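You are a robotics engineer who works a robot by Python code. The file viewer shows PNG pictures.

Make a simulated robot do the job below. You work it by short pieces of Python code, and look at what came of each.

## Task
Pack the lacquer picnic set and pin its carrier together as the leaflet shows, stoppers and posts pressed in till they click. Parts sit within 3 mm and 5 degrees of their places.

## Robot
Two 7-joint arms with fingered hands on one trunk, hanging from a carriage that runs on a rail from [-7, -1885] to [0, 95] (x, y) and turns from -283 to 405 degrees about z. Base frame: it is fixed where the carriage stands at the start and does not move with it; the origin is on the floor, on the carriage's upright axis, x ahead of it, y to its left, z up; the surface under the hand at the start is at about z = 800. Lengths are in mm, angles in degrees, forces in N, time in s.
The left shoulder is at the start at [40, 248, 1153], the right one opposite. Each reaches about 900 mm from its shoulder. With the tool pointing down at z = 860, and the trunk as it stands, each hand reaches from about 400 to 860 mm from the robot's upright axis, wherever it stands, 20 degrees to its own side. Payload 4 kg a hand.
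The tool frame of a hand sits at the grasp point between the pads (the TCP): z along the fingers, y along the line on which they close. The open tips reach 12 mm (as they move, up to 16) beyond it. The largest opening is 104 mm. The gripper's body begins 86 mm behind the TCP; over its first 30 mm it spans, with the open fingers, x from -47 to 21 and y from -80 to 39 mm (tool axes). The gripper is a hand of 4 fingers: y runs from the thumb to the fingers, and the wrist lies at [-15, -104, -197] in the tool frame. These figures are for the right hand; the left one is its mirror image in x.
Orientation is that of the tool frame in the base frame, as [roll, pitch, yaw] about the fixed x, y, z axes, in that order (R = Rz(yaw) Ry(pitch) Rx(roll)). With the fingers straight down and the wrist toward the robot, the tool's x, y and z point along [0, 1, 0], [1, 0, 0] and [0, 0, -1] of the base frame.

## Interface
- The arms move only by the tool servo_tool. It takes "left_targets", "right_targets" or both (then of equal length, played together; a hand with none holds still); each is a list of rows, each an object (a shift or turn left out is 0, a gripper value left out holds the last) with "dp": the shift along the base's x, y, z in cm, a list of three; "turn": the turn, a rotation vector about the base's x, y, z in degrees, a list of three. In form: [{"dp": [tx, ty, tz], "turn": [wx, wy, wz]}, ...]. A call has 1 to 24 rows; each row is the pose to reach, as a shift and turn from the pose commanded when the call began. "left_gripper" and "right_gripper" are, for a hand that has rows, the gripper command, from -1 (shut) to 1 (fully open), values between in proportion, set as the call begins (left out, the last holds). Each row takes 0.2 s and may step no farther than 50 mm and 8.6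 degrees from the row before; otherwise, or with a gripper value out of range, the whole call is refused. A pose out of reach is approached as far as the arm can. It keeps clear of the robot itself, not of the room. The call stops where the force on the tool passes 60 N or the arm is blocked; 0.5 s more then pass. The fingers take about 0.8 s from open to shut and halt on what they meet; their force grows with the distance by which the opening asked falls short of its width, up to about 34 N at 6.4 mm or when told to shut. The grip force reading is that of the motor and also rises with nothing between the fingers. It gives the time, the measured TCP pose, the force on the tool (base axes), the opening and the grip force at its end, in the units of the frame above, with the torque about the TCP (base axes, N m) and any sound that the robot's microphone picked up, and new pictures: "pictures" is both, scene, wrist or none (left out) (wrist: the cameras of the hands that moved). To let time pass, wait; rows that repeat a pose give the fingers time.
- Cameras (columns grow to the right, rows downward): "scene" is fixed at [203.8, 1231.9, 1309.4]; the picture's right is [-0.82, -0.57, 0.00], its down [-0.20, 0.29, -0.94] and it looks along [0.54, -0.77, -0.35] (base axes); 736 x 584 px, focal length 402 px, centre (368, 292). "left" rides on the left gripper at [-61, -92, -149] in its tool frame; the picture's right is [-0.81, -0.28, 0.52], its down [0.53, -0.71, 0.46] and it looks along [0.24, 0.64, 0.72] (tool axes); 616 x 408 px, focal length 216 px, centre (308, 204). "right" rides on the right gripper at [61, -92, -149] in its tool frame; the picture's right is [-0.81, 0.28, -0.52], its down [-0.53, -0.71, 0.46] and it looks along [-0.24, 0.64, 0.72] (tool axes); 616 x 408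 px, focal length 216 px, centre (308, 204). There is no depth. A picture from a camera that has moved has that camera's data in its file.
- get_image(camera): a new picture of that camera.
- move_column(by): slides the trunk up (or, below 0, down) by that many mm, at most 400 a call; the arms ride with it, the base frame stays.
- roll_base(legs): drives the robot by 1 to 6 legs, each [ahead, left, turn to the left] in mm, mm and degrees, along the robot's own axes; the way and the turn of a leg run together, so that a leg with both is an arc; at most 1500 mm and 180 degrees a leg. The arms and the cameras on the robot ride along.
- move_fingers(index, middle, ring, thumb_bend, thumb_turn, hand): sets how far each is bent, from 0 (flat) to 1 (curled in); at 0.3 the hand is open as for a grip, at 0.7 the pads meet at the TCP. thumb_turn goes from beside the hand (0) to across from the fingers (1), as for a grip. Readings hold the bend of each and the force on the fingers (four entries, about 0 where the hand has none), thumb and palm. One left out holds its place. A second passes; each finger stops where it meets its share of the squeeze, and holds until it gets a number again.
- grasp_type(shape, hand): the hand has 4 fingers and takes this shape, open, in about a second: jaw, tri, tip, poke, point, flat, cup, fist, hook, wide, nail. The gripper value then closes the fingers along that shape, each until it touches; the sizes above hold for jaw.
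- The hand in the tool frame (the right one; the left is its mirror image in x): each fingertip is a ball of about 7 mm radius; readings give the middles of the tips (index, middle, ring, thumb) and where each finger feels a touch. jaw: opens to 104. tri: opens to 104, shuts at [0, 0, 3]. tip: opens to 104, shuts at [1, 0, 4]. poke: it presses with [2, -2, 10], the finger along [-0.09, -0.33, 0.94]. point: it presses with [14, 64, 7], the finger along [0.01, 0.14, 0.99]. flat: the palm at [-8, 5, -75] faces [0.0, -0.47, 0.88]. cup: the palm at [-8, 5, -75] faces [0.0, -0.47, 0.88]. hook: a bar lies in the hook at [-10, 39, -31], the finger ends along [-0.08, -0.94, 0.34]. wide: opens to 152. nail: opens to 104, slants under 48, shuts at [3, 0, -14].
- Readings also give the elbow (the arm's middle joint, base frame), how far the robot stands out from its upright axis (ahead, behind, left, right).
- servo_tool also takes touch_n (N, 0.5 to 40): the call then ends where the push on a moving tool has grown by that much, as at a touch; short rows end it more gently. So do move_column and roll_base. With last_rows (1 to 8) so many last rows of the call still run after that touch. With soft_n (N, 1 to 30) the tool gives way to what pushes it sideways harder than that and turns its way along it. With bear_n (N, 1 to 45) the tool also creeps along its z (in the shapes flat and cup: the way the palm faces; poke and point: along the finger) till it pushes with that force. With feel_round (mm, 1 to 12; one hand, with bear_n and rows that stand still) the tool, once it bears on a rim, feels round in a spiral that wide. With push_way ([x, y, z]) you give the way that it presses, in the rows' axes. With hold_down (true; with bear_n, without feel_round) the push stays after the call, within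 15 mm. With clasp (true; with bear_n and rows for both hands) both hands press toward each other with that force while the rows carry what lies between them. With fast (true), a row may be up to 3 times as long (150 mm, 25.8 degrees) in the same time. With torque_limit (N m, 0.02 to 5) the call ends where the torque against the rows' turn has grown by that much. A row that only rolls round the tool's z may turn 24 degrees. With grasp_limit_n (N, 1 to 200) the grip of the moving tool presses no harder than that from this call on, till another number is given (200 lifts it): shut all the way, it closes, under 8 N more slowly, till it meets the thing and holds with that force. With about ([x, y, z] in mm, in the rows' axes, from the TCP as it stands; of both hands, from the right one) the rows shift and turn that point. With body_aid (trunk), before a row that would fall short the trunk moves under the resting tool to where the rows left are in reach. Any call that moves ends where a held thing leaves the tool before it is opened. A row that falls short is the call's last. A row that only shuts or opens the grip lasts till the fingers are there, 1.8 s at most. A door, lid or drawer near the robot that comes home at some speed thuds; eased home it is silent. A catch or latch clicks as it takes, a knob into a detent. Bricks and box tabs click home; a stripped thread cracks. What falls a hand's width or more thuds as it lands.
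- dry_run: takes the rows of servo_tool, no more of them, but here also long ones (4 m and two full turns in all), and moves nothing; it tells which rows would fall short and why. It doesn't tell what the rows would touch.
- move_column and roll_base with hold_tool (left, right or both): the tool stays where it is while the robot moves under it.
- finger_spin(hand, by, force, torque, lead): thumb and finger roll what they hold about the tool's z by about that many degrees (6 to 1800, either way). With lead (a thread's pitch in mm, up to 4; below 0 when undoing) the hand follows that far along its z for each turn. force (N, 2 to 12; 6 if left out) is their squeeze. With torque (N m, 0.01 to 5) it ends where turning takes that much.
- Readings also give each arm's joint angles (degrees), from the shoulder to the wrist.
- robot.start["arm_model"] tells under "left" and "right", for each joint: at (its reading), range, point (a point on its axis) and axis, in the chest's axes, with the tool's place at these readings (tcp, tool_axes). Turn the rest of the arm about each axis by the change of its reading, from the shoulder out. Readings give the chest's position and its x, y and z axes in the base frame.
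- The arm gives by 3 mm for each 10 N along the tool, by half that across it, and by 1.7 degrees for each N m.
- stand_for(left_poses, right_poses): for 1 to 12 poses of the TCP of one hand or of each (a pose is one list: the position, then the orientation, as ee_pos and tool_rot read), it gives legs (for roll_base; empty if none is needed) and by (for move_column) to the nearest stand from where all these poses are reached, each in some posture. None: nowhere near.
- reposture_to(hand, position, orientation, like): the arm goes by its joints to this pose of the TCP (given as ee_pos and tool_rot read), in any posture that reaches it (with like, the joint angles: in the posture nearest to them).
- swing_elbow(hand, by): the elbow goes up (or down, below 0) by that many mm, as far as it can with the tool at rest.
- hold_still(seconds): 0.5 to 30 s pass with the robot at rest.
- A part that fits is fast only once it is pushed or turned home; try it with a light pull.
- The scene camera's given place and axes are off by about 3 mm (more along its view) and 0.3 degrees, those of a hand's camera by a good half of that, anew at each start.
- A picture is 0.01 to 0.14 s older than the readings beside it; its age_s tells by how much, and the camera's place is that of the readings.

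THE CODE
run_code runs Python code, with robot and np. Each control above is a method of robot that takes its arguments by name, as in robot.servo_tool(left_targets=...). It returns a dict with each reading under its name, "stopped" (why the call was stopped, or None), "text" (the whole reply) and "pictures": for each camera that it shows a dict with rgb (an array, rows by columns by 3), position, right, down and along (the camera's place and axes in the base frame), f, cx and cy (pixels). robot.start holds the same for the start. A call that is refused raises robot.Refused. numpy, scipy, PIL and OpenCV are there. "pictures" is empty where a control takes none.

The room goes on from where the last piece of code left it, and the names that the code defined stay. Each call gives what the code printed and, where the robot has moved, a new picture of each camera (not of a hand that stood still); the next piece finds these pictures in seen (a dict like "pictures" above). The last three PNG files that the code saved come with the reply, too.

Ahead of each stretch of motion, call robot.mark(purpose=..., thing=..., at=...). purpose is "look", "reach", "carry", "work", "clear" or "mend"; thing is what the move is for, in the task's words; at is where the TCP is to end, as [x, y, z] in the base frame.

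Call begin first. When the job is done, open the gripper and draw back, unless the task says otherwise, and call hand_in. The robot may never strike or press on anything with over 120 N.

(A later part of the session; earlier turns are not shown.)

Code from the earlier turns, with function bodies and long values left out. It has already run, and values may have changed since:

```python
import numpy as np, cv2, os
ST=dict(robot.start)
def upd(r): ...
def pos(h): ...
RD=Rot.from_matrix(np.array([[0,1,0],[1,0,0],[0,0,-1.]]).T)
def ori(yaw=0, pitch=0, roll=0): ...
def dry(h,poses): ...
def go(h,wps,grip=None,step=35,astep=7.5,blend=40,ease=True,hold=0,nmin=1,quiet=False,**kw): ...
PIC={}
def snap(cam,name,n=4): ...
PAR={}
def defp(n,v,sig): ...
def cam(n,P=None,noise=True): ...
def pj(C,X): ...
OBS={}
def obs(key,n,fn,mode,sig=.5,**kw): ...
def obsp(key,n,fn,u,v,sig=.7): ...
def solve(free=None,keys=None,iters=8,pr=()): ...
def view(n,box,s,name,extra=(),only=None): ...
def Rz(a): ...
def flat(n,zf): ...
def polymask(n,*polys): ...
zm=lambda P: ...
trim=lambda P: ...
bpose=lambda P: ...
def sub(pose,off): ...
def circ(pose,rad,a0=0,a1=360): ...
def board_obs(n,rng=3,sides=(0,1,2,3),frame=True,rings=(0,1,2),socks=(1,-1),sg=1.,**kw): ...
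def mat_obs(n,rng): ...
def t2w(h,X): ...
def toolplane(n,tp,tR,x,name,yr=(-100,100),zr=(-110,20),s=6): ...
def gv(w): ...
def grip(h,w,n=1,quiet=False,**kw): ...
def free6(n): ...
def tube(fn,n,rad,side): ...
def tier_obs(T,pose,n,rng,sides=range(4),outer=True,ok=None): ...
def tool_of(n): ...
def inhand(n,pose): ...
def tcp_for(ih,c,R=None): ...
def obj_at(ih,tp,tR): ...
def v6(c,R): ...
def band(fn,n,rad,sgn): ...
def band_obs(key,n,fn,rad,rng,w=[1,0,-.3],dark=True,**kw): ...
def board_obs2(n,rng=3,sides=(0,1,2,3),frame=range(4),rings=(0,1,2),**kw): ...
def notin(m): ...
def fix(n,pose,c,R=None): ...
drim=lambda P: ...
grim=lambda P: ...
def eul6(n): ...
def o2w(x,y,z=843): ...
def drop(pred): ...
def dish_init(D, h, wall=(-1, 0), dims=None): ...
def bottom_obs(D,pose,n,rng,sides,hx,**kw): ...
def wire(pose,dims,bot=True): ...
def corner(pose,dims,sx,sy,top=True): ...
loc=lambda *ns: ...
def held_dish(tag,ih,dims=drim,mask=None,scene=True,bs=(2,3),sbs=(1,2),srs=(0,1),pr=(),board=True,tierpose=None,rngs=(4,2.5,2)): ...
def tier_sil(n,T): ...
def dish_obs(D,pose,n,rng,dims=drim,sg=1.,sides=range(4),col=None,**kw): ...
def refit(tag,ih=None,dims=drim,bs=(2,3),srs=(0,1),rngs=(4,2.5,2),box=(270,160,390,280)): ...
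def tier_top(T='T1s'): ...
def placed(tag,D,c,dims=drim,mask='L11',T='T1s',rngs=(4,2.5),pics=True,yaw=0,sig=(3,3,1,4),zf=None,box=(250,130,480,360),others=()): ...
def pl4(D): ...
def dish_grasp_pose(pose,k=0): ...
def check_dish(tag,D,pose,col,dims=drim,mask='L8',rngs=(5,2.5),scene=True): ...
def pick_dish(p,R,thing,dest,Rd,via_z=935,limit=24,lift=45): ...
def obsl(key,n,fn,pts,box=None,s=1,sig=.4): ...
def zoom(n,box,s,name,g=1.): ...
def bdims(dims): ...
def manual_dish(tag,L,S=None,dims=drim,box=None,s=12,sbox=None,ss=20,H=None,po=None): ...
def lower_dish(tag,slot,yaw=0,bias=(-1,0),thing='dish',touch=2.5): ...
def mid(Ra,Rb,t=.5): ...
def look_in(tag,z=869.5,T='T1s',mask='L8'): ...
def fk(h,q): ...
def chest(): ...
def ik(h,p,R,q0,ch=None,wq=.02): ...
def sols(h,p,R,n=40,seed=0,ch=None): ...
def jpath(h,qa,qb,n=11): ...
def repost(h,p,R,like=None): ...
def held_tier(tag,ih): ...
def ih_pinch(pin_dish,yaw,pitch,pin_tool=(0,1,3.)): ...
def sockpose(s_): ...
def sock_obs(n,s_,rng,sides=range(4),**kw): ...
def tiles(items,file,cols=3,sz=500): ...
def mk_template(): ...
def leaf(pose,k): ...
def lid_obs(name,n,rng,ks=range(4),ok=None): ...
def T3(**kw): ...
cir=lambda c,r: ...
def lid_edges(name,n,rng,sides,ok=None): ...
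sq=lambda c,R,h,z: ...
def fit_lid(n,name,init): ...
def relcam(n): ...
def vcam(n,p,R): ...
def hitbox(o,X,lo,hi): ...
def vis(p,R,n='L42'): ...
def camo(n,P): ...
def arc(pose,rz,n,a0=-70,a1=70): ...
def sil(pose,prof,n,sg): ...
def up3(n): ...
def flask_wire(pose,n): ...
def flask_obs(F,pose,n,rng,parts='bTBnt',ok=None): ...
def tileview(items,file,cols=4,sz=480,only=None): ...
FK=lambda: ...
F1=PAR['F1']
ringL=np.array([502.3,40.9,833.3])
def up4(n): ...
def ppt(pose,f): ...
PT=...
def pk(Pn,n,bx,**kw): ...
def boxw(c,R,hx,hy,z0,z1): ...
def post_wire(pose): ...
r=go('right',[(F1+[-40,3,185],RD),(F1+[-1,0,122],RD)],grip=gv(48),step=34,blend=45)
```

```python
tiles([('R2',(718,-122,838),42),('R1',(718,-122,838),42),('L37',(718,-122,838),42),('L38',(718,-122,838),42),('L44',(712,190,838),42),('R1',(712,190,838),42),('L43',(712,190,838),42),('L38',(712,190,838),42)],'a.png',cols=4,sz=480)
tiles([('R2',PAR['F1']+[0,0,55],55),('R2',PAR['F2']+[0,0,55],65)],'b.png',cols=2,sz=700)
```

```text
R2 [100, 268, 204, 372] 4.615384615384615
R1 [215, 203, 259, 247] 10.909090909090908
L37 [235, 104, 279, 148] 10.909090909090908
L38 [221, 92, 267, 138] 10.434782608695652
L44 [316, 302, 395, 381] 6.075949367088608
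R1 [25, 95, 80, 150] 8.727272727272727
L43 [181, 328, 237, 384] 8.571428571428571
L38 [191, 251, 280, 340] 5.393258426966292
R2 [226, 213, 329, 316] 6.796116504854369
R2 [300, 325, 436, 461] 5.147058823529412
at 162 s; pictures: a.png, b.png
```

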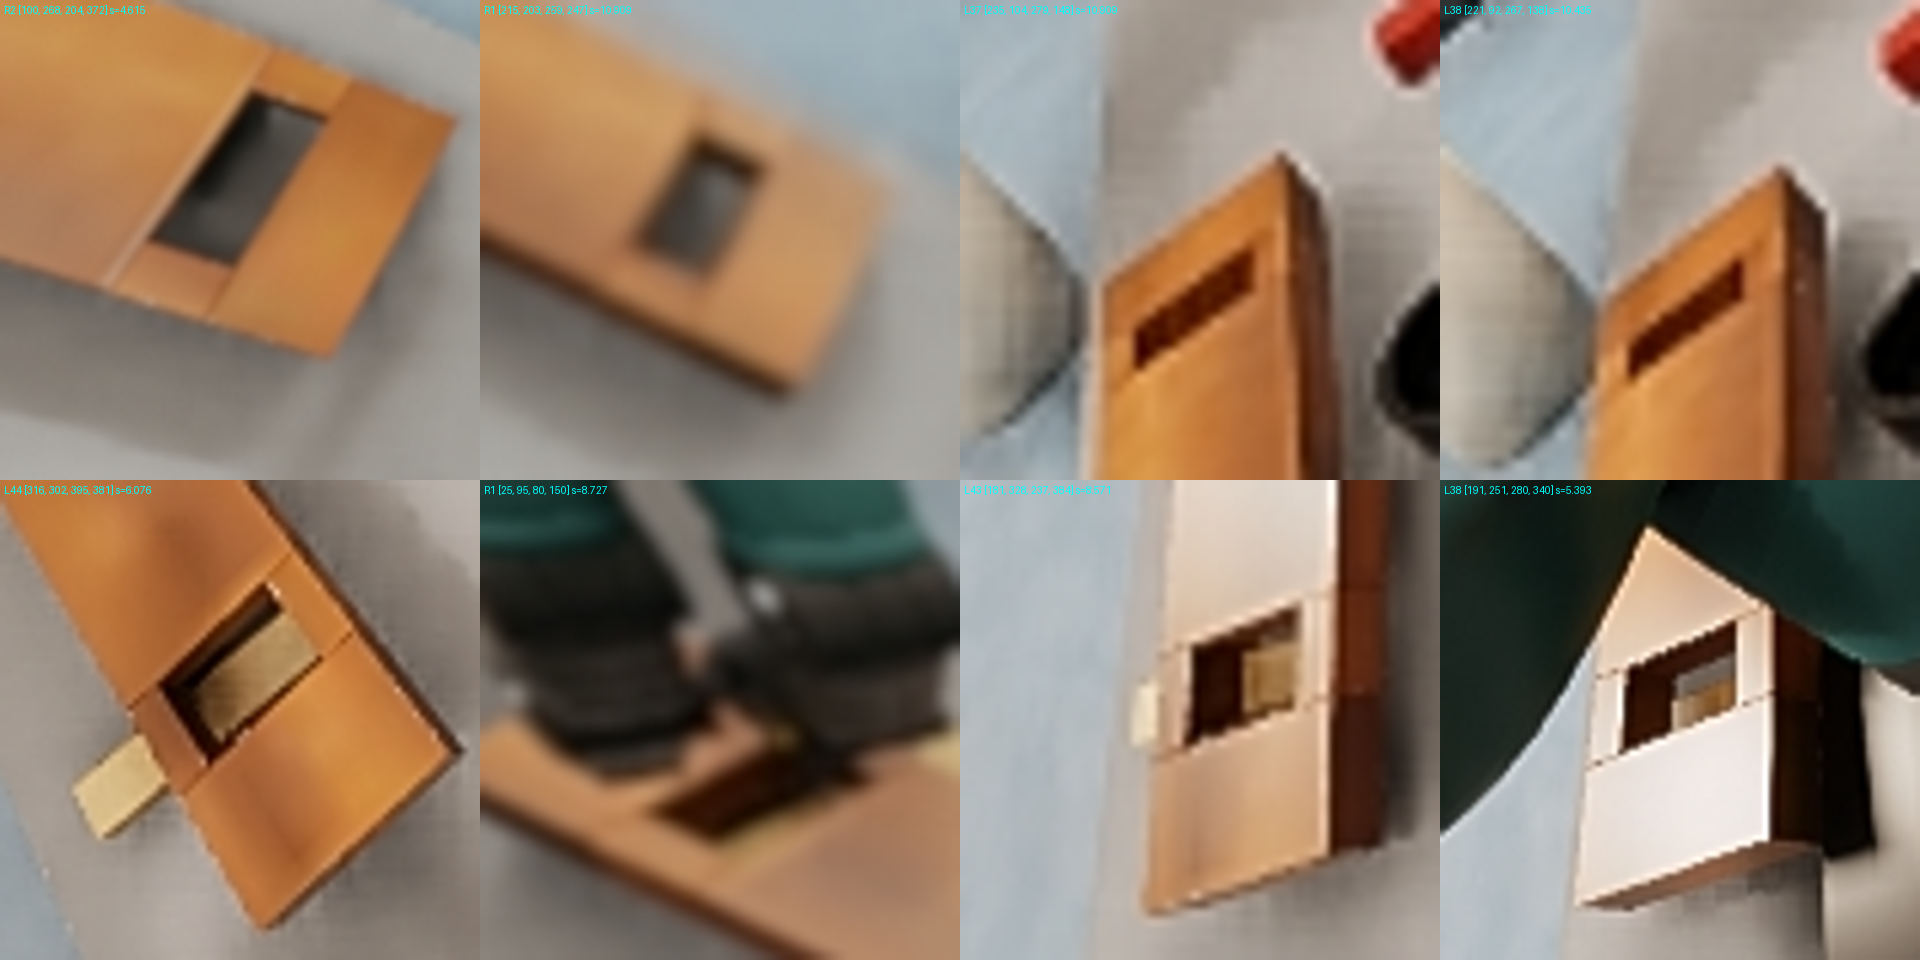

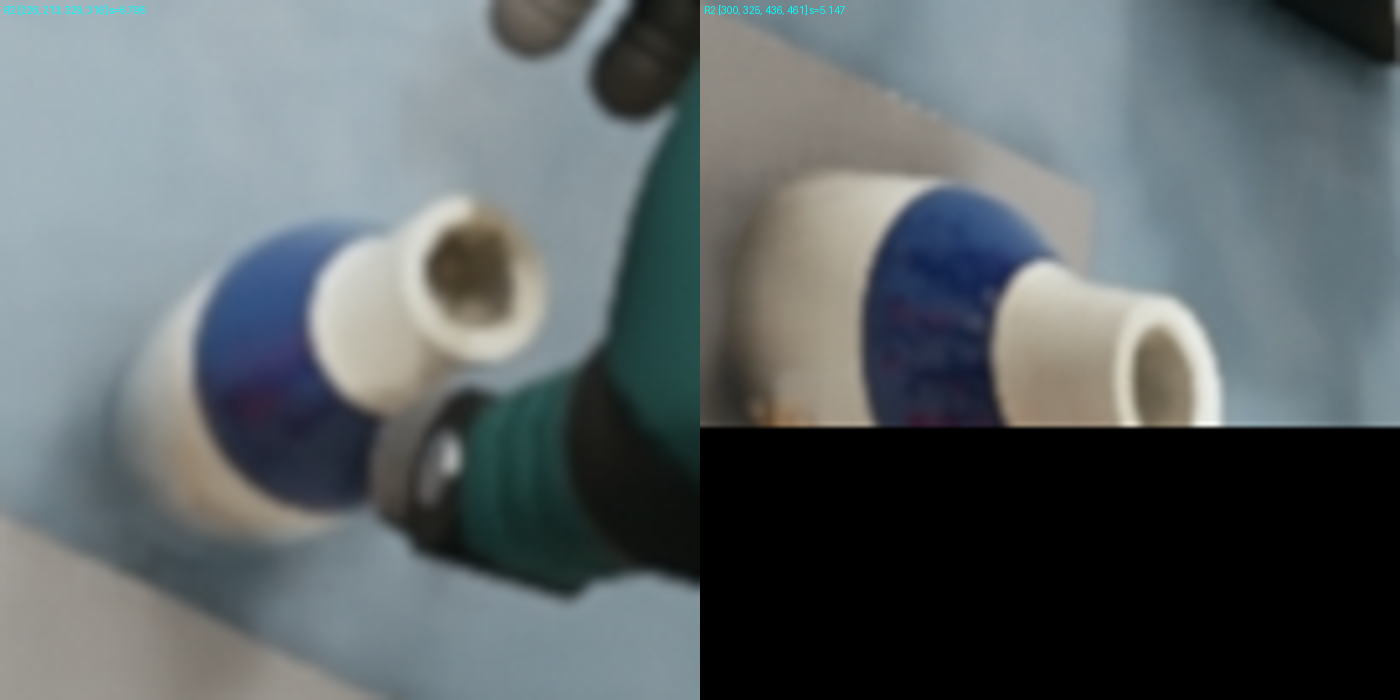

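```python
defp('bar',[22,179,149.5,14.3,7.7,12],[1,3,1,1,1,1]); defp('BAR',[716,34,838.6,0,0,1.5],[5,5,3,2,2,3])
def bpt(name,key):
    # key: c|o|i (corner, mortise outer, mortise inner), L|R end, f|n side
    def f(P):
        c,R=free6(name)(P); q=P['bar']; e=1 if key[1]=='L' else -1; s=1 if key[2]=='f' else -1
        v=(s*q[0],e*q[1],0) if key[0]=='c' else (s*q[3],e*(q[2]+(q[4] if key[0]=='o' else -q[4])),0)
        return c+R@np.array(v)
    return f
def bk(name,n,bx,sig=.5,**kw):
    a,b,s,ox,oy=bx
    for k,(u,v) in kw.items(): obsp(name+k,n,bpt(name,k),a+(u-ox)/s,b+(v-oy)/s,sig)
bk('BAR','R2',(100,268,4.615,0,0),cRf=(457,121),cRn=(331,359),iRf=(255,90),oRf=(328,118),iRn=(146,240),oRn=(233,268))
bk('BAR','R1',(215,203,10.909,480,0),cRf=(893,190),cRn=(790,385),iRf=(705,130),oRf=(772,165),iRn=(630,245),oRn=(705,282))
bk('BAR','L37',(235,104,10.909,960,0),cRn=(1283,152),cRf=(1103,287),oRn=(1256,245),oRf=(1133,335),iRn=(1256,285),iRf=(1135,370))
bk('BAR','L38',(221,92,10.435,1440,0),cRn=(1782,165),cRf=(1601,305),oRn=(1745,258),oRf=(1629,345),iRn=(1745,297),iRf=(1630,380))
bk('BAR','L44',(316,302,6.076,0,480),cLn=(452,757),cLf=(263,931),iLn=(266,581),iLf=(160,686),oLn=(321,660),oLf=(210,765))
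bk('BAR','L43',(181,328,8.571,960,480),cLn=(1328,856),cLf=(1146,912),iLn=(1303,603),iLf=(1190,648),oLn=(1298,708),oLf=(1186,748))
bk('BAR','L38',(191,251,5.393,1440,480),cLn=(1768,840),cLf=(1576,906),iLn=(1735,620),iLf=(1624,669),oLn=(1736,708),oLf=(1619,754))
# L44: board, rings, lid
n='L44'; defp('LIDs',PAR['H43'],[2,2,2,1,1,1])
lid_obs('LIDs',n,3); board_obs2(n,rng=3,sides=(0,),frame=[],rings=(1,))
lid_obs('LIDs','L43',1.5,ks=[0,1,2])
for k in [k for k in OBS if k[0].startswith('H43') and k[1]=='L43']: del OBS[k]
polymask('R2',[(616,150),(560,158),(500,195),(380,148),(355,155),(300,205),(297,222),(316,250),(312,264),(282,272),(280,292),(312,302),(340,298),(385,260),(410,300),(446,325),(490,408),(616,408)])
PIC['R1']['mask']=PIC['R0']['mask']
board_obs2('R1',rng=2,sides=(0,3),frame=[],rings=(0,1))
defp('flm',[12.2,8.0],[1.5,1.5])
def mouth_obs(F,pose,n,rng,ok=None):
    cen=lambda X:pose(PAR)[0]+pose(PAR)[1][:,2]*PAR['fl'][7]-X
    obs(F+'mi',n,arc(pose,lambda P:(P['flm'][1],P['fl'][7]-.5),n,-90,90),'dn',side=lambda X:cen(X)/8,rng=rng,seg=3,minstr=6,ok=ok)
    obs(F+'mo',n,arc(pose,lambda P:(P['flm'][0],P['fl'][7]-1),n,100,260),'up',side=lambda X:cen(X)/12,w=[1,.3,-.6],rng=rng,seg=3,minstr=3,ok=ok)
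obsp('F1top','R2',lambda P:P['F1']+[0,0,P['fl'][7]],226+473/6.796,213+279/6.796)
obsp('F2top','R2',lambda P:P['F2']+[0,0,P['fl'][7]],300+(1168-700)/5.147,325+385/5.147)
def SR(pr,extra=()):
    ks=[k for k in OBS if k[1][0]=='R' or k[0][:2] in('F1','F2','PA','PB') or k[0].startswith(('BAR','LIDs')) or k[1] in('L37','L38','L43','L44')]
    solve(free=lambda x:x in ('c_right','BAR','bar','F1','F2','fl','flm','PA','PB','post','LIDs')+tuple(extra) or x[:3]=='n_R' or x in('n_L37','n_L38','n_L43','n_L44'),keys=ks,pr=pr)
SR(['c_right','BAR','bar','F1','F2'])
for rng in (3,1.5):
    flask_obs('F1',up3('F1'),'R2',rng,parts='TBb'); flask_obs('F2',up3('F2'),'R2',rng); flask_obs('F1',up3('F1'),'R1',rng,parts='TB')
    SR(['c_right','BAR','bar','F1','F2','fl','n_R1','n_R2','n_L44','LIDs'])
tileview([('R2',PAR[F]+[0,0,55],60,flask_wire(up3(F),'R2')) for F in ('F1','F2')],'a.png',cols=2,sz=700,only='F')
```

```text
c_right [-3.27  0.75 -0.91  0.15  0.1  -0.24  0.    0.  ] +- [0.67 0.71 0.59 0.1  0.1  0.09 0.   0.  ]
BAR [716.28  35.14 837.1    2.34  -0.21   3.53] +- [0.32 0.25 0.41 0.13 0.69 0.1 ]
bar [ 21.22 179.7  150.55  13.43   7.19  12.  ] +- [0.2  0.28 0.25 0.13 0.12 1.  ]
F1 [ 800.75 -195.13  801.43] +- [0.53 0.66 0.61]
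F2 [ 724.25 -310.9   813.38] +- [0.59 1.67 0.3 ]
bad [('Bside3', 'R0', -1.6, 1.64), ('LIDleaf0', 'L37', 1.44, 1.62), ('F2sn1', 'L44', 1.11, 1.11), ('PAbn', 'L44', 1.59, 1.61), ('PAtn', 'L44', 0.85, 1.57), ('PAh', 'R1', 0.9, 1.13), ('PBhm', 'L37', 0.39, 1.18), ('PBbn', 'R1', 0.44, 1.28), ('PBsn', 'R1', 1.22, 1.89), ('BARcLf', 'L44', -0.07, 1.07), ('BARcLn', 'L43', -2.36, 4.27), ('BARcLf', 'L43', -2.11, 4.51), ('BARiLn', 'L43', -1.74, 3.46), ('BARiLf', 'L43', -1.59, 3.03), ('BARoLn', 'L43', -2.19, 3.59), ('BARoLf', 'L43', -2.06, 3.54), ('BARcLn', 'L38', 0.22, 1.39), ('BARiLn', 'L38', 0.33, 1.02), ('BARoLn', 'L38', -0.19, 1.01), ('LIDsleaf2', 'L44', -0.34, 1.18), ('Bside0', 'L44', -0.91, 0.91), ('Bside3', 'R1', -1.54, 1.56)]
c_right [-3.13  0.24 -0.93  0.12  0.08 -0.29  0.    0.  ] +- [0.65 0.68 0.56 0.1  0.1  0.09 0.   0.  ]
BAR [716.42  35.15 837.04   2.35  -0.2    3.57] +- [0.32 0.25 0.4  0.13 0.7  0.1 ]
bar [ 21.24 179.72 150.51  13.44   7.2   12.  ] +- [0.2  0.28 0.24 0.14 0.12 1.  ]
F1 [ 800.27 -195.12  801.05] +- [0.48 0.54 0.48]
F2 [ 723.85 -309.41  813.38] +- [0.41 0.93 0.3 ]
fl [23.38 23.01 51.62 14.04 75.82 11.59 12.5  99.9 ] +- [0.21 0.31 0.59 0.36 0.58 0.27 2.   0.67]
n_R1 [ 0.03  0.23 -0.14 -0.02  0.01  0.02] +- [0.38 0.38 0.43 0.07 0.07 0.06]
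n_R2 [-0.57 -0.09  0.68 -0.02  0.04  0.04] +- [0.4  0.4  0.45 0.08 0.08 0.07]
n_L44 [ 0.46 -0.45 -0.12  0.13 -0.08 -0.11] +- [0.27 0.21 0.34 0.05 0.06 0.05]
LIDs [460.74 149.23 934.11  -0.25  -0.    -0.14] +- [0.18 0.17 0.31 0.13 0.13 0.07]
bad [('Bside3', 'R0', -1.63, 1.67), ('LIDleaf0', 'L37', 1.44, 1.62), ('F2sn1', 'L44', 1.21, 1.21), ('PAbn', 'L44', 1.58, 1.6), ('PAtn', 'L44', 0.81, 1.52), ('PAh', 'R1', 0.91, 1.16), ('PBhm', 'L37', 0.35, 1.14), ('PBbn', 'R1', 0.44, 1.29), ('PBsn', 'R1', 1.26, 1.96), ('BARcLf', 'L44', -0.03, 1.07), ('BARcLn', 'L43', -2.34, 4.25), ('BARcLf', 'L43', -2.08, 4.5), ('BARiLn', 'L43', -1.74, 3.44), ('BARiLf', 'L43', -1.59, 3.02), ('BARoLn', 'L43', -2.19, 3.56), ('BARoLf', 'L43', -2.05, 3.52), ('BARcLn', 'L38', 0.26, 1.4), ('BARiLn', 'L38', 0.32, 1.03), ('BARoLn', 'L38', -0.18, 1.02), ('LIDsleaf2', 'L44', -0.34, 1.18), ('Bside0', 'L44', -0.92, 0.92), ('Bside3', 'R1', -1.57, 1.58), ('F2top', 'R2', 0.93, 1.19), ('F1sb1', 'R2', 2.28, 2.28), ('F1sb-1', 'R2', -1.22, 1.57)]
c_right [-3.18  0.33 -0.97  0.13  0.09 -0.28  0.    0.  ] +- [0.65 0.68 0.56 0.1  0.1  0.09 0.   0.  ]
BAR [716.4   35.16 837.06   2.35  -0.21   3.57] +- [0.32 0.25 0.4  0.13 0.7  0.1 ]
bar [ 21.23 179.71 150.51  13.44   7.2   12.  ] +- [0.2  0.28 0.24 0.14 0.12 1.  ]
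F1 [ 800.31 -195.1   801.08] +- [0.48 0.54 0.48]
F2 [ 723.85 -309.4   813.38] +- [0.41 0.93 0.3 ]
fl [23.44 23.09 51.65 14.22 75.88 11.56 12.5  99.85] +- [0.2  0.31 0.59 0.36 0.58 0.27 2.   0.67]
n_R1 [ 0.02  0.22 -0.14 -0.02  0.01  0.02] +- [0.38 0.38 0.43 0.07 0.07 0.06]
n_R2 [-0.57 -0.09  0.66 -0.02  0.03  0.04] +- [0.4  0.4  0.45 0.08 0.08 0.07]
n_L44 [ 0.45 -0.45 -0.13  0.13 -0.08 -0.11] +- [0.27 0.21 0.34 0.05 0.06 0.05]
LIDs [460.74 149.24 934.11  -0.25   0.    -0.14] +- [0.18 0.17 0.31 0.13 0.13 0.07]
bad [('Bside3', 'R0', -1.63, 1.67), ('LIDleaf0', 'L37', 1.44, 1.62), ('F2sn1', 'L44', 1.19, 1.19), ('PAbn', 'L44', 1.57, 1.59), ('PAtn', 'L44', 0.81, 1.53), ('PAh', 'R1', 0.91, 1.15), ('PBhm', 'L37', 0.36, 1.15), ('PBbn', 'R1', 0.44, 1.29), ('PBsn', 'R1', 1.25, 1.94), ('BARcLf', 'L44', -0.03, 1.07), ('BARcLn', 'L43', -2.34, 4.25), ('BARcLf', 'L43', -2.08, 4.51), ('BARiLn', 'L43', -1.74, 3.44), ('BARiLf', 'L43', -1.59, 3.02), ('BARoLn', 'L43', -2.19, 3.57), ('BARoLf', 'L43', -2.05, 3.53), ('BARcLn', 'L38', 0.25, 1.4), ('BARiLn', 'L38', 0.32, 1.02), ('BARoLn', 'L38', -0.19, 1.02), ('LIDsleaf2', 'L44', -0.34, 1.18), ('Bside0', 'L44', -0.91, 0.92), ('Bside3', 'R1', -1.57, 1.58), ('F2top', 'R2', 0.9, 1.14)]
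at 162 s; pictures: a.png
```

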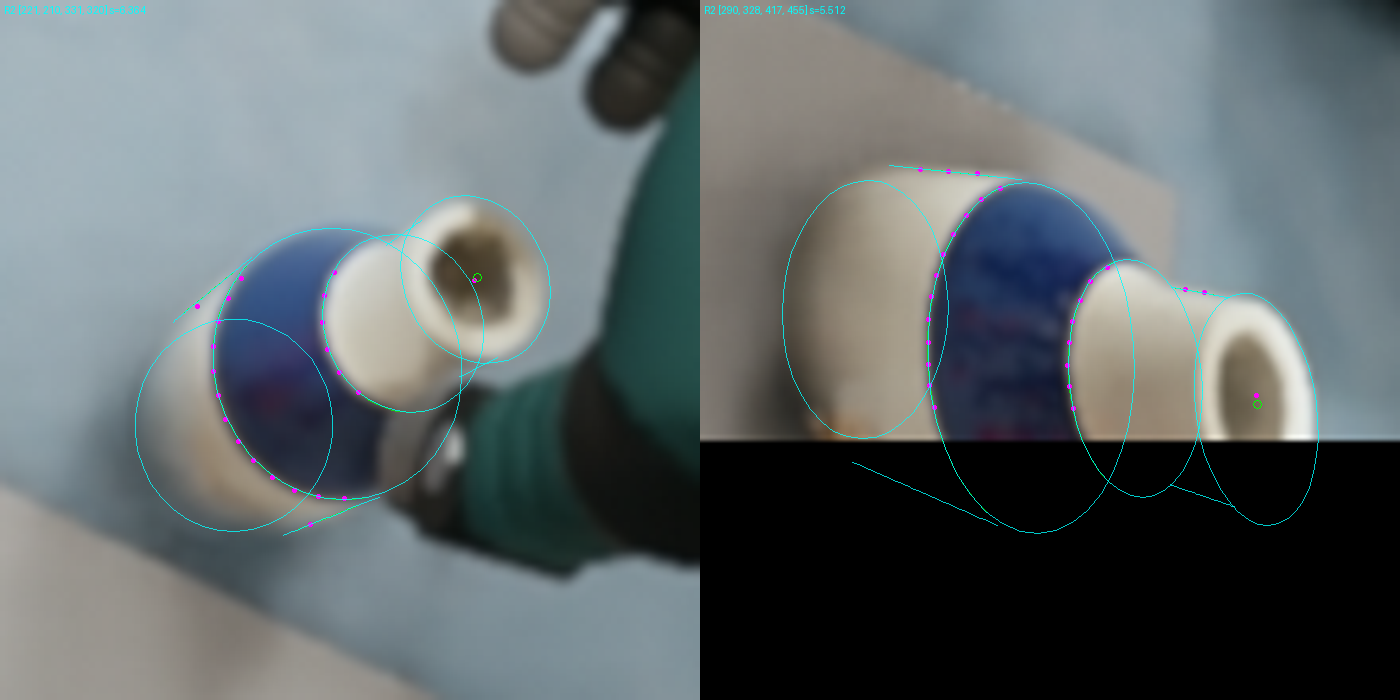

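```python
for k in [k for k in OBS if k[0].startswith('BAR') and k[1] in('L37','L38')]:
    t_,f_,o_,s_=OBS.pop(k); OBS[('BAR0'+k[0][3:],k[1])]=('p',bpt('BAR0',k[0][3:]),o_,s_)
defp('BAR0',PAR['BAR'],[5,5,5,3,3,3])
BX0={'L7':(338,60,8.,0,0),'L8':(354,46,7.792,600,0),'L25':(402,130,6.3158,1200,0)}
bk('BAR0','L7',BX0['L7'],cLn=(203,397),cLf=(97,282),oLf=(232,212),iLf=(319,150),iLn=(399,220),oLn=(306,286))
bk('BAR0','L8',BX0['L8'],cLn=(848,392),cLf=(688,313),oLf=(826,230),iLf=(897,164),iLn=(1026,199),oLn=(941,273))
bk('BAR0','L25',BX0['L25'],cLn=(1455,443),cLf=(1270,265),oLf=(1429,213),iLf=(1513,156),iLn=(1660,260),oLn=(1562,318))
for k in [('Bside3','R0'),('Bside3','R1'),('F2top','R2'),('LIDleaf0','L37')]: OBS.pop(k,None)
SR(['c_right','BAR','BAR0','bar','F1','F2','fl','n_R1','n_R2','n_L44','LIDs'],extra=['BAR0'])
view('R1',(0,90,280,408),4,'a.png')
```

```text
c_right [-2.1  -0.19 -1.56  0.11  0.1  -0.25  0.    0.  ] +- [0.67 0.68 0.6  0.1  0.1  0.09 0.   0.  ]
BAR [717.99  34.26 831.59   0.33   0.45   3.42] +- [0.37 0.25 0.74 0.25 1.   0.11]
BAR0 [719.36  34.06 834.5    1.56   0.16   2.43] +- [0.32 0.31 0.32 0.09 0.5  0.09]
bar [ 21.59 179.34 149.64  13.79   7.41  12.  ] +- [0.18 0.26 0.24 0.12 0.09 1.  ]
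F1 [ 801.37 -196.1   801.14] +- [0.47 0.55 0.48]
F2 [ 724.4  -310.99  813.38] +- [0.41 0.96 0.3 ]
fl [23.57 23.09 51.23 14.12 75.52 11.64 12.5  99.92] +- [0.2  0.31 0.6  0.37 0.58 0.27 2.   0.73]
n_R1 [-0.19  0.21 -0.02 -0.02  0.01  0.06] +- [0.38 0.38 0.43 0.07 0.07 0.07]
n_R2 [-0.14 -0.19  0.61 -0.01  0.01 -0.02] +- [0.4  0.4  0.45 0.08 0.08 0.08]
n_L44 [-0.03 -0.14 -0.63  0.05 -0.04 -0.03] +- [0.27 0.24 0.35 0.05 0.06 0.05]
LIDs [460.66 149.46 934.14  -0.19  -0.02  -0.12] +- [0.18 0.19 0.31 0.13 0.13 0.07]
bad [('F2sn1', 'L44', 1.18, 1.18), ('PAbn', 'L44', 1.46, 1.49), ('PAtn', 'L44', 0.72, 1.44), ('PAh', 'R1', 0.91, 1.2), ('PBbn', 'R1', 0.49, 1.28), ('PBsn', 'R1', 1.22, 1.98), ('LIDsleaf2', 'L44', -0.33, 1.18)]
at 162 s; pictures: a.png
```

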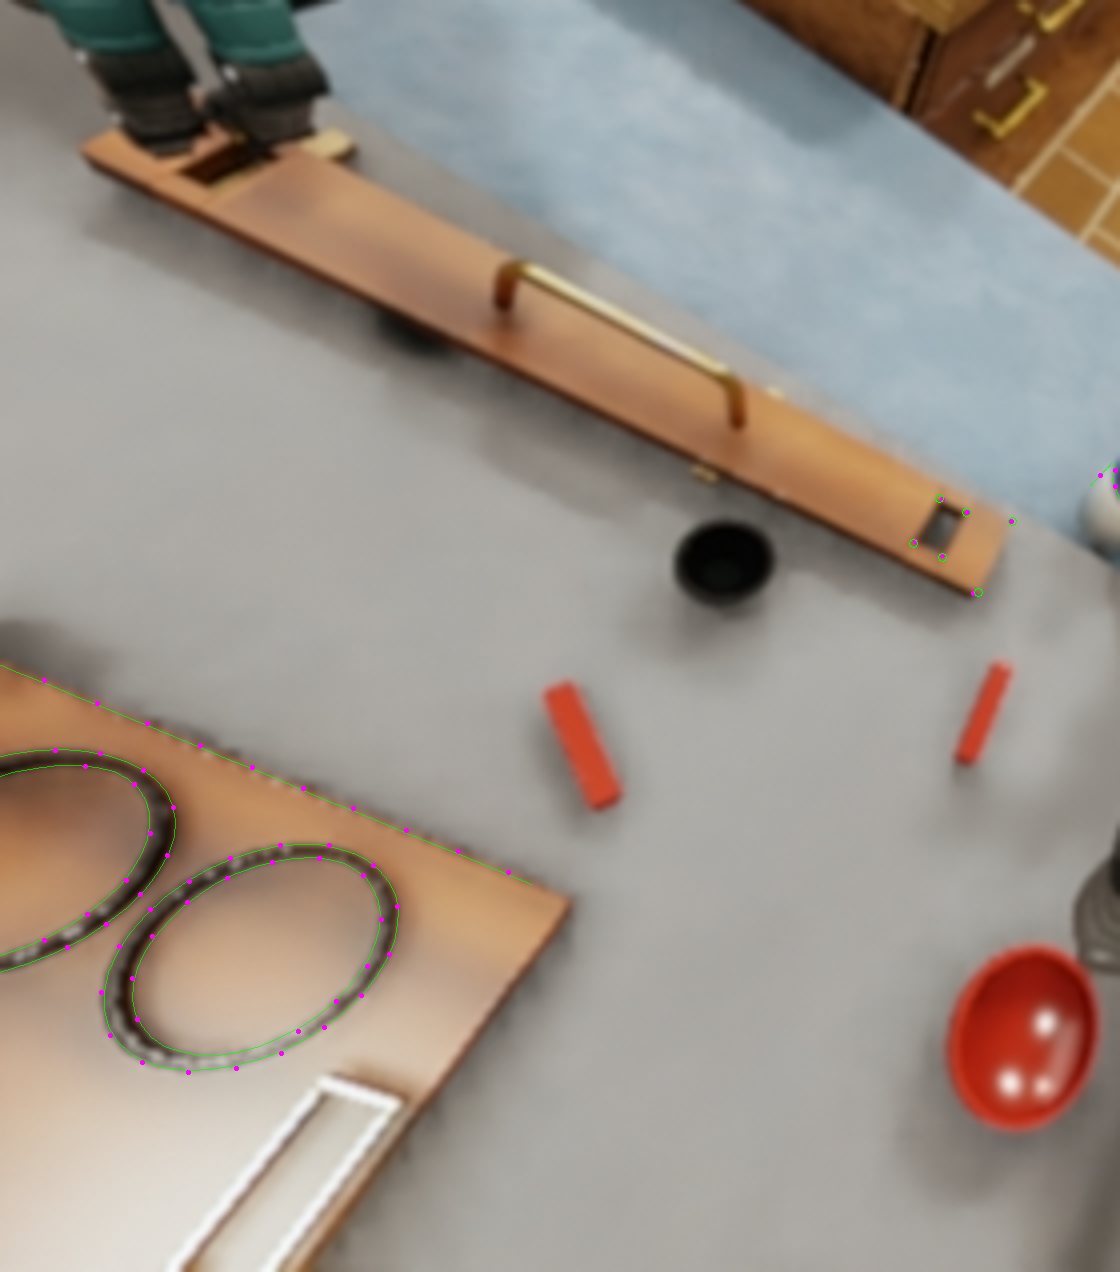

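```python
F1=PAR['F1'].copy()
pg=F1+[-0.5,0.2,92]-PAR['n_R2'][:3]
r=go('right',[(pg+[0,0,15],RD),(pg,RD)],step=12,touch_n=3)
r=grip('right',0,grasp_limit_n=11)
snap('right','R3'); zoom('R3',(220,170,400,350),5,'a.png')
```

```text
right pos [ 799.2 -196.3  892.9] rot [-0.   0.   0.6] F [-0.4, 0.1, -0.1] T [0.01, 0.0, 0.01] w 46.9 ff [0.0, 0.0, 0.0, 0.0, 0.0, 0.1] stop None t 164.0
right pos [ 799.1 -196.2  892.6] rot [-0.   0.   0.6] F [0.8, 0.0, 0.6] T [-0.01, 0.01, -0.02] w 15.1 ff [3.2, 4.8, 0.0, 0.1, 6.8, 0.0] stop None t 166.1
   > left_mean force: [0.0, 0.01, -0.23]
   > right_mean force: [0.04, -0.1, 0.16]
   > right_touch: [[4.5, 6.9, 3.8], [-6.4, 9.0, 3.9], -, [-1.4, -12.1, 1.7]]
   tips [[9.1, 10.0, 3.8], [-7.2, 14.0, 3.4], [-24.4, -6.7, -61.0], [-0.3, -17.2, 2.3]] gf 9.0
at 166 s; pictures: scene, right, a.png
```

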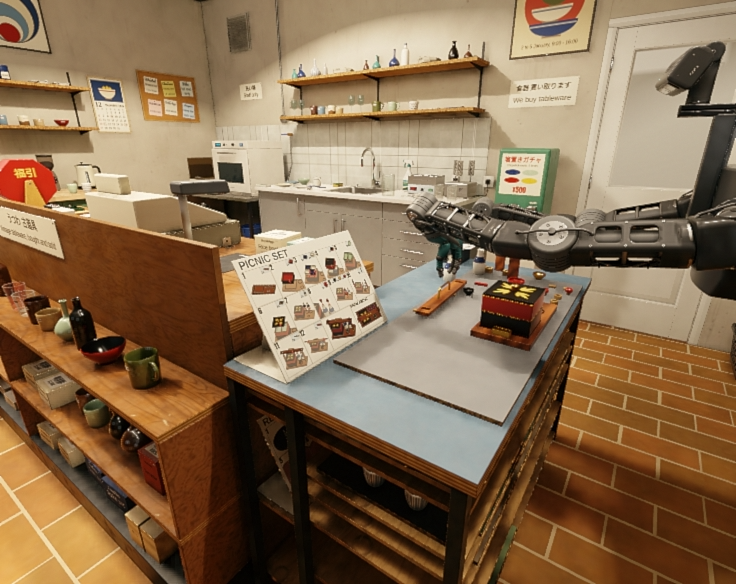

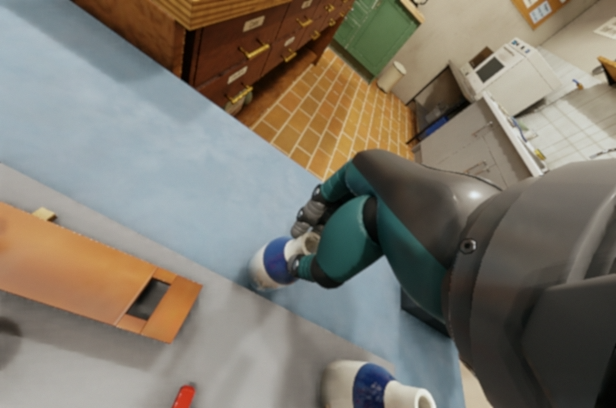

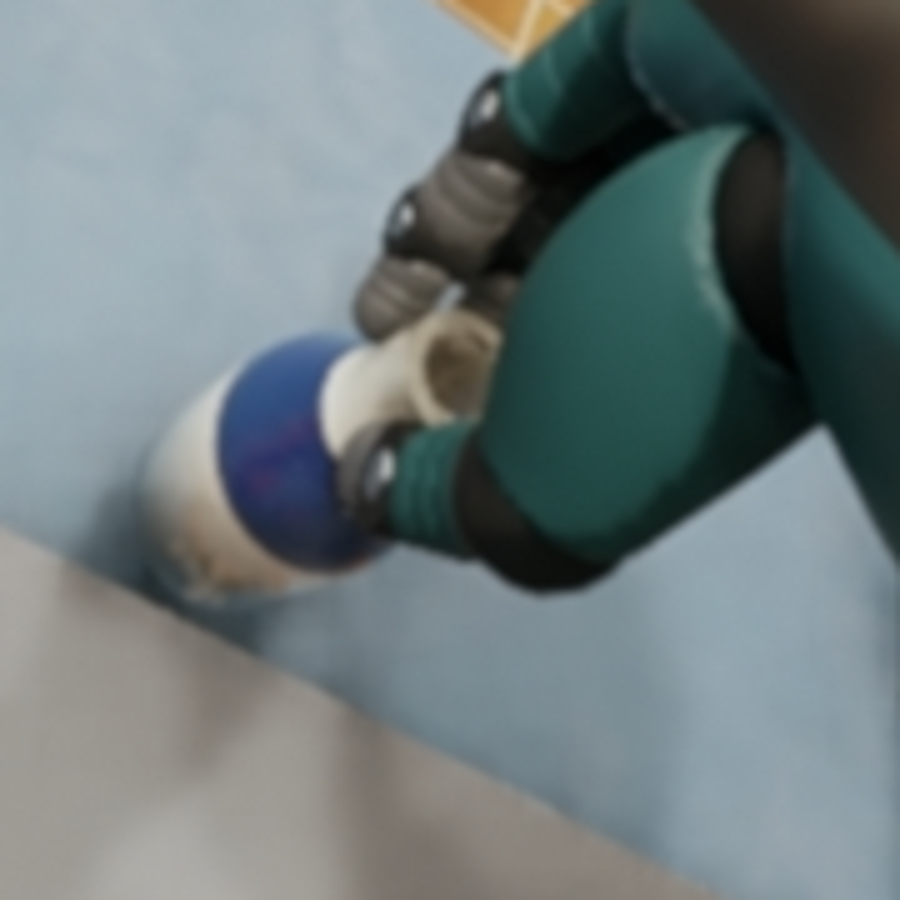

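```python
p0=pos('right'); hov=ringL+[1,1.5,92+24]
robot.mark(purpose='carry',thing='first flask',at=list(map(float,ringL+[1,1.5,92])))
r=go('right',[(p0+[-3,0,72],RD),(ringL+[45,-36,134],RD),(hov,RD)],step=28,blend=35)
snap('right','R4');snap('left','L46');snap('scene','S46')
print(r['right_fingertips'],r['right_elbow'],r['right_joint angles'])
zoom('R4',(60,130,400,408),4,'a.png');zoom('L46',(300,20,480,200),6,'b.png')
```

```text
right pos [503.2  42.1 949.7] rot [ 0.2 -0.  -0.2] F [-0.1, 0.4, -0.7] T [-0.01, -0.02, 0.04] w 14.4 ff [3.9, 6.0, 0.0, 0.0, 8.3, 0.0] stop None t 170.1
   > right_touch: [[4.5, 6.5, 5.4], [-6.7, 8.6, 3.5], -, [-1.9, -12.2, 2.4]]
[[8.0, 10.3, 4.1], [-9.8, 12.8, 4.4], [-25.1, -4.8, -65.9], [-0.3, -17.2, 2.3]] [331.6, -293.3, 1011.6] [61.6, 12.5, -63.9, 107.0, 28.6, -105.2, 69.5]
at 170 s; pictures: scene, right, a.png, b.png
```

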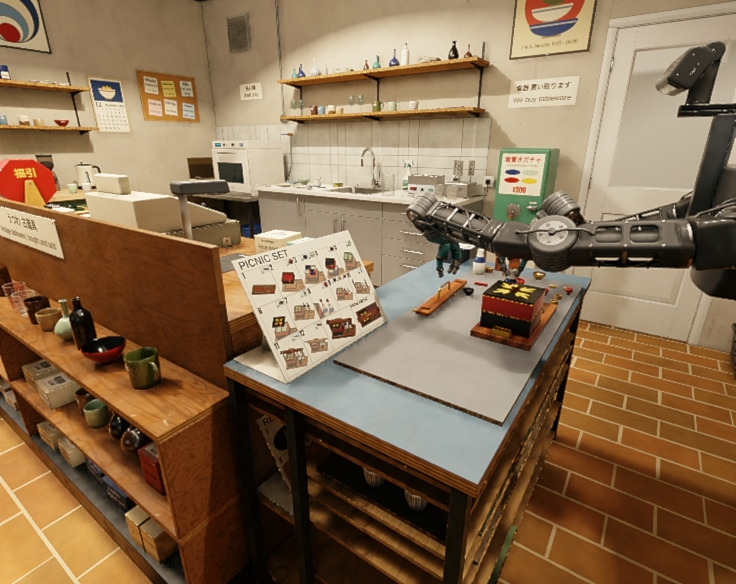

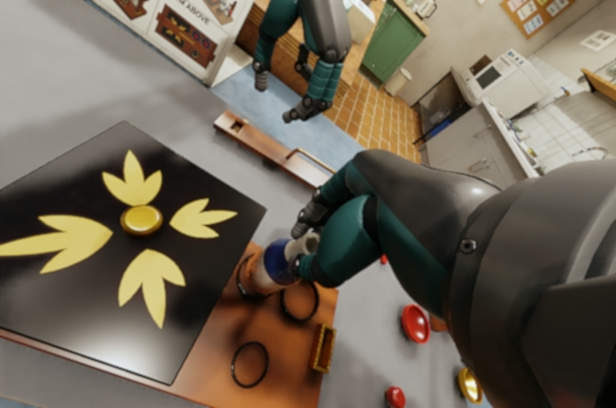

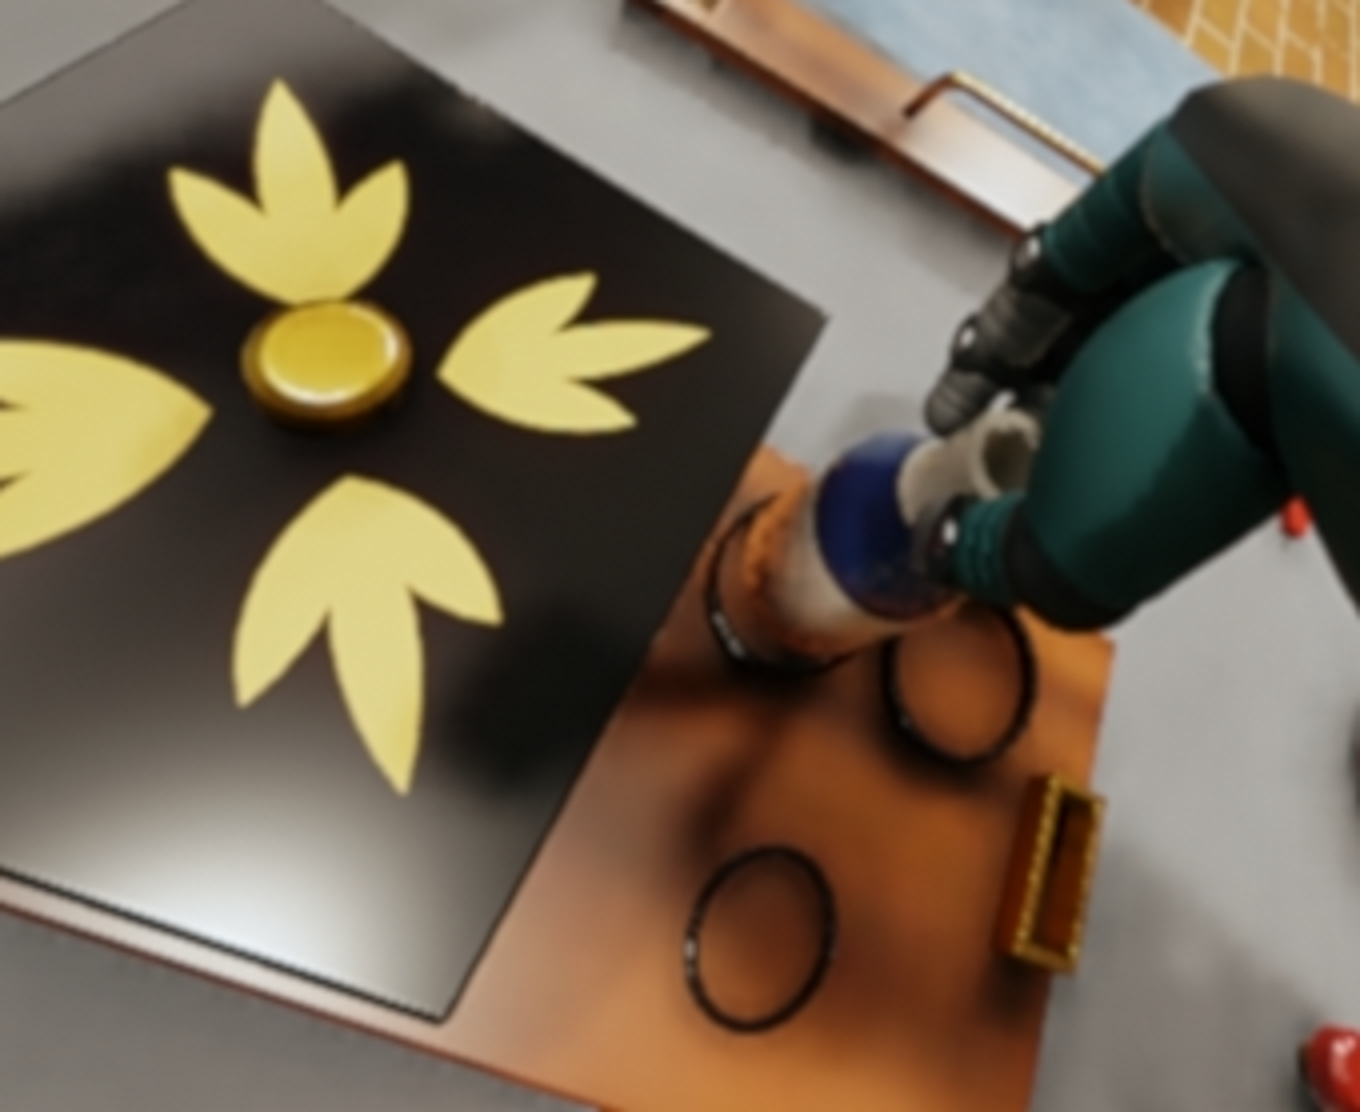

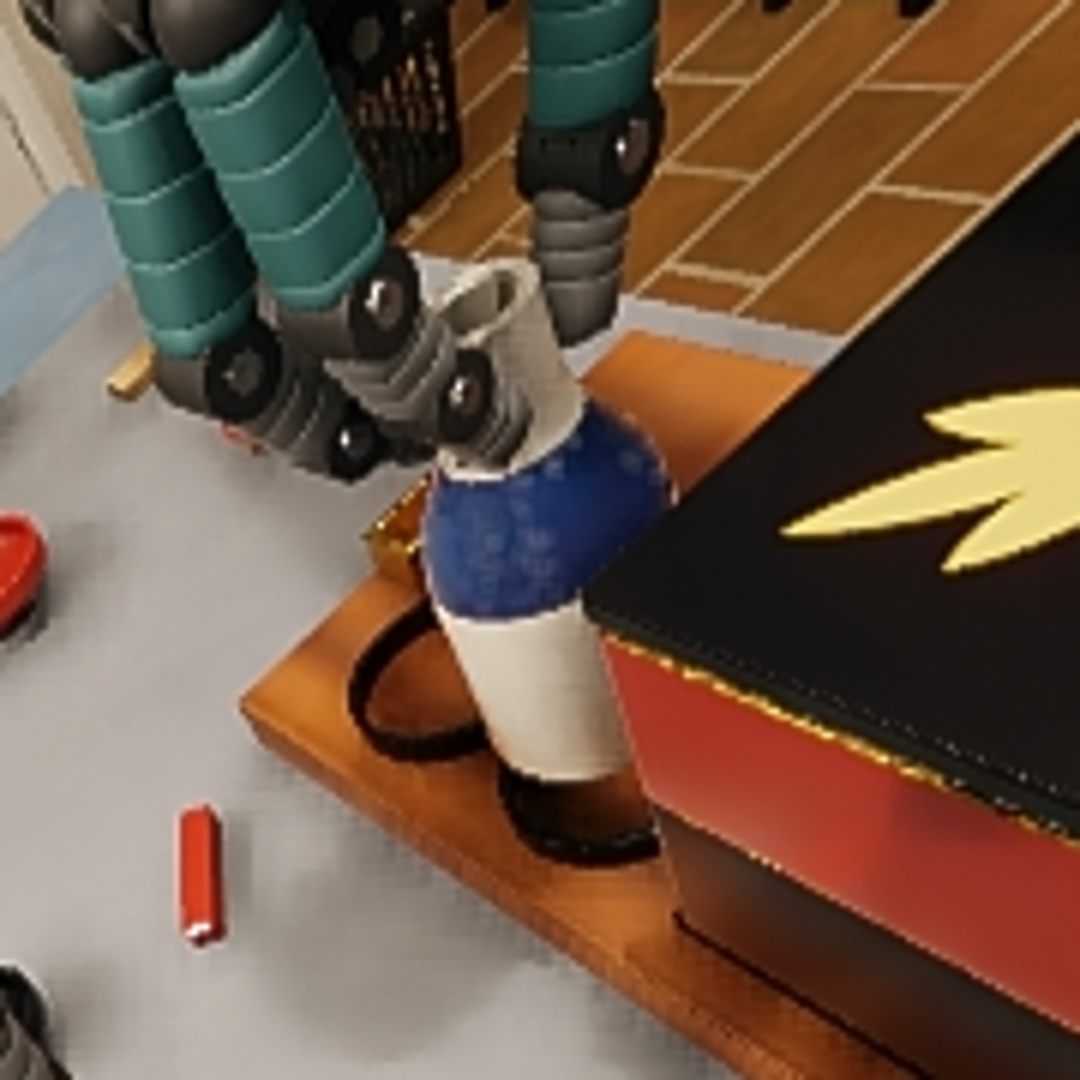

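```python
print(PIC['L44']['tp'],PIC['L46']['tp'])
RMASK=[(616,150),(560,158),(500,195),(380,148),(355,155),(300,205),(289,232),(296,240),(318,232),(316,252),(292,255),(286,268),(296,280),(330,290),(345,282),(385,260),(410,300),(446,325),(490,408),(616,408)]
polymask('R4',RMASK)
def hullmask(n,wires,d=3):
    m=np.zeros(PIC[n]['rgb'].shape[:2],np.uint8); pts=pj(cam(n),np.vstack(wires)).astype(np.int32); cv2.fillConvexPoly(m,cv2.convexHull(pts),1)
    return cv2.dilate(m,np.ones((2*d+1,2*d+1),np.uint8))>0
def tiermask(n,d=2): return hullmask(n,boxw(np.array([460.7,149.3,0]),np.eye(3),67.5,67.5,833,935),d)
def ref_obs(n,rng=2.5,block=None,rings=(0,1,2),sides=(0,3),lid=range(4),socks=()):
    m=tiermask(n); m=m if block is None else m|block
    lid_obs('LIDs',n,rng,ks=lid,ok=notin(hullmask(n,boxw(PAR['LIDs'][:3],np.eye(3),8,8,0,17),2)|(block if block is not None and PIC[n]['cam']=='right' and False else False)))
    board_obs2(n,rng=rng,sides=sides,frame=[],rings=rings,ok=notin(m))
    for s_ in socks: sock_obs(n,s_,rng,ok=notin(m))
defp('HF1',np.r_[PIC['R4']['tp']+[-1,-2.5,-92],0,0,0],[4,4,3,4,4,.0001])
hp=free6('HF1')
bl=lambda n:hullmask(n,flask_wire(hp,n),4)
ref_obs('R4',3,block=bl('R4'),sides=(),socks=(-1,))
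polymask('L46',[(300,0),(420,0),(410,78),(390,78),(385,60),(372,70),(389,88),(382,100),(345,102),(320,85)])
PIC['L46']['mask']|=PIC['L44']['mask']
ref_obs('L46',2.5,block=bl('L46'),sides=(0,),rings=(0,1))
def SR2(pr,extra=()):
    ks=[k for k in OBS if k[1][0]=='R' or k[0][:2] in('F1','F2','PA','PB','HF') or k[0].startswith(('BAR','LIDs')) or (k[1][0]=='L' and k[1][1:].isdigit() and int(k[1][1:]) in [37,38]+list(range(43,200)))]
    solve(free=lambda x:x in ('c_right','BAR','BAR0','bar','F1','F2','fl','flm','PA','PB','post','LIDs')+tuple(extra) or x[:3]=='n_R' or (x[:3]=='n_L' and x[3:].isdigit() and int(x[3:]) in [37,38]+list(range(43,200))),keys=ks,pr=pr)
SR2(['c_right','n_R4','n_L46','LIDs'])
for rng in (4,2):
    flask_obs('HF1',hp,'R4',rng,parts='TB'); flask_obs('HF1',hp,'L46',rng,parts='TBb',ok=notin(tiermask('L46',1)))
    solve(free=loc('HF1'),keys=[k for k in OBS if k[0][:3]=='HF1'],pr=['HF1'])
view('R4',(60,130,400,408),4,'a.png',extra=flask_wire(hp,'R4'));view('L46',(330,40,450,180),8,'b.png',extra=flask_wire(hp,'L46'))
```

```text
[668.5 139.7 946. ] [668.3 139.5 946. ]
c_right [-1.39 -0.62 -2.83  0.06  0.17 -0.27  0.    0.  ] +- [0.48 0.49 0.41 0.08 0.07 0.07 0.   0.  ]
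n_R4 [-0.63 -0.46  0.91 -0.03  0.06 -0.01] +- [0.32 0.34 0.39 0.07 0.07 0.06]
n_L46 [ 0.11 -0.34 -0.41 -0.01 -0.04 -0.  ] +- [0.26 0.25 0.33 0.07 0.06 0.05]
LIDs [460.61 149.39 934.08  -0.19  -0.01  -0.13] +- [0.14 0.15 0.24 0.09 0.09 0.04]
bad [('F2sn1', 'L44', 1.2, 1.2), ('PAbn', 'L44', 1.38, 1.41), ('PAtn', 'L44', 0.67, 1.4), ('PAh', 'R1', 0.89, 1.2), ('PBbn', 'R1', 0.5, 1.26), ('PBsn', 'R1', 1.18, 2.0), ('LIDsleaf2', 'L44', -0.34, 1.17), ('sk-1_0', 'R4', -1.61, 1.61), ('sk-1_3', 'R4', -1.87, 2.03), ('Bside0', 'L46', -0.89, 0.89)]
HF1 [503.68  42.93 857.12   2.98  -1.49   0.  ] +- [0.77 0.71 0.32 0.65 0.68 0.  ]
bad []
HF1 [502.99  42.02 856.98   2.24  -1.03   0.  ] +- [0.82 0.95 0.36 0.86 0.77 0.  ]
bad [('HF1bt', 'L46', 0.85, 0.85)]
at 170 s; pictures: a.png, b.png
```

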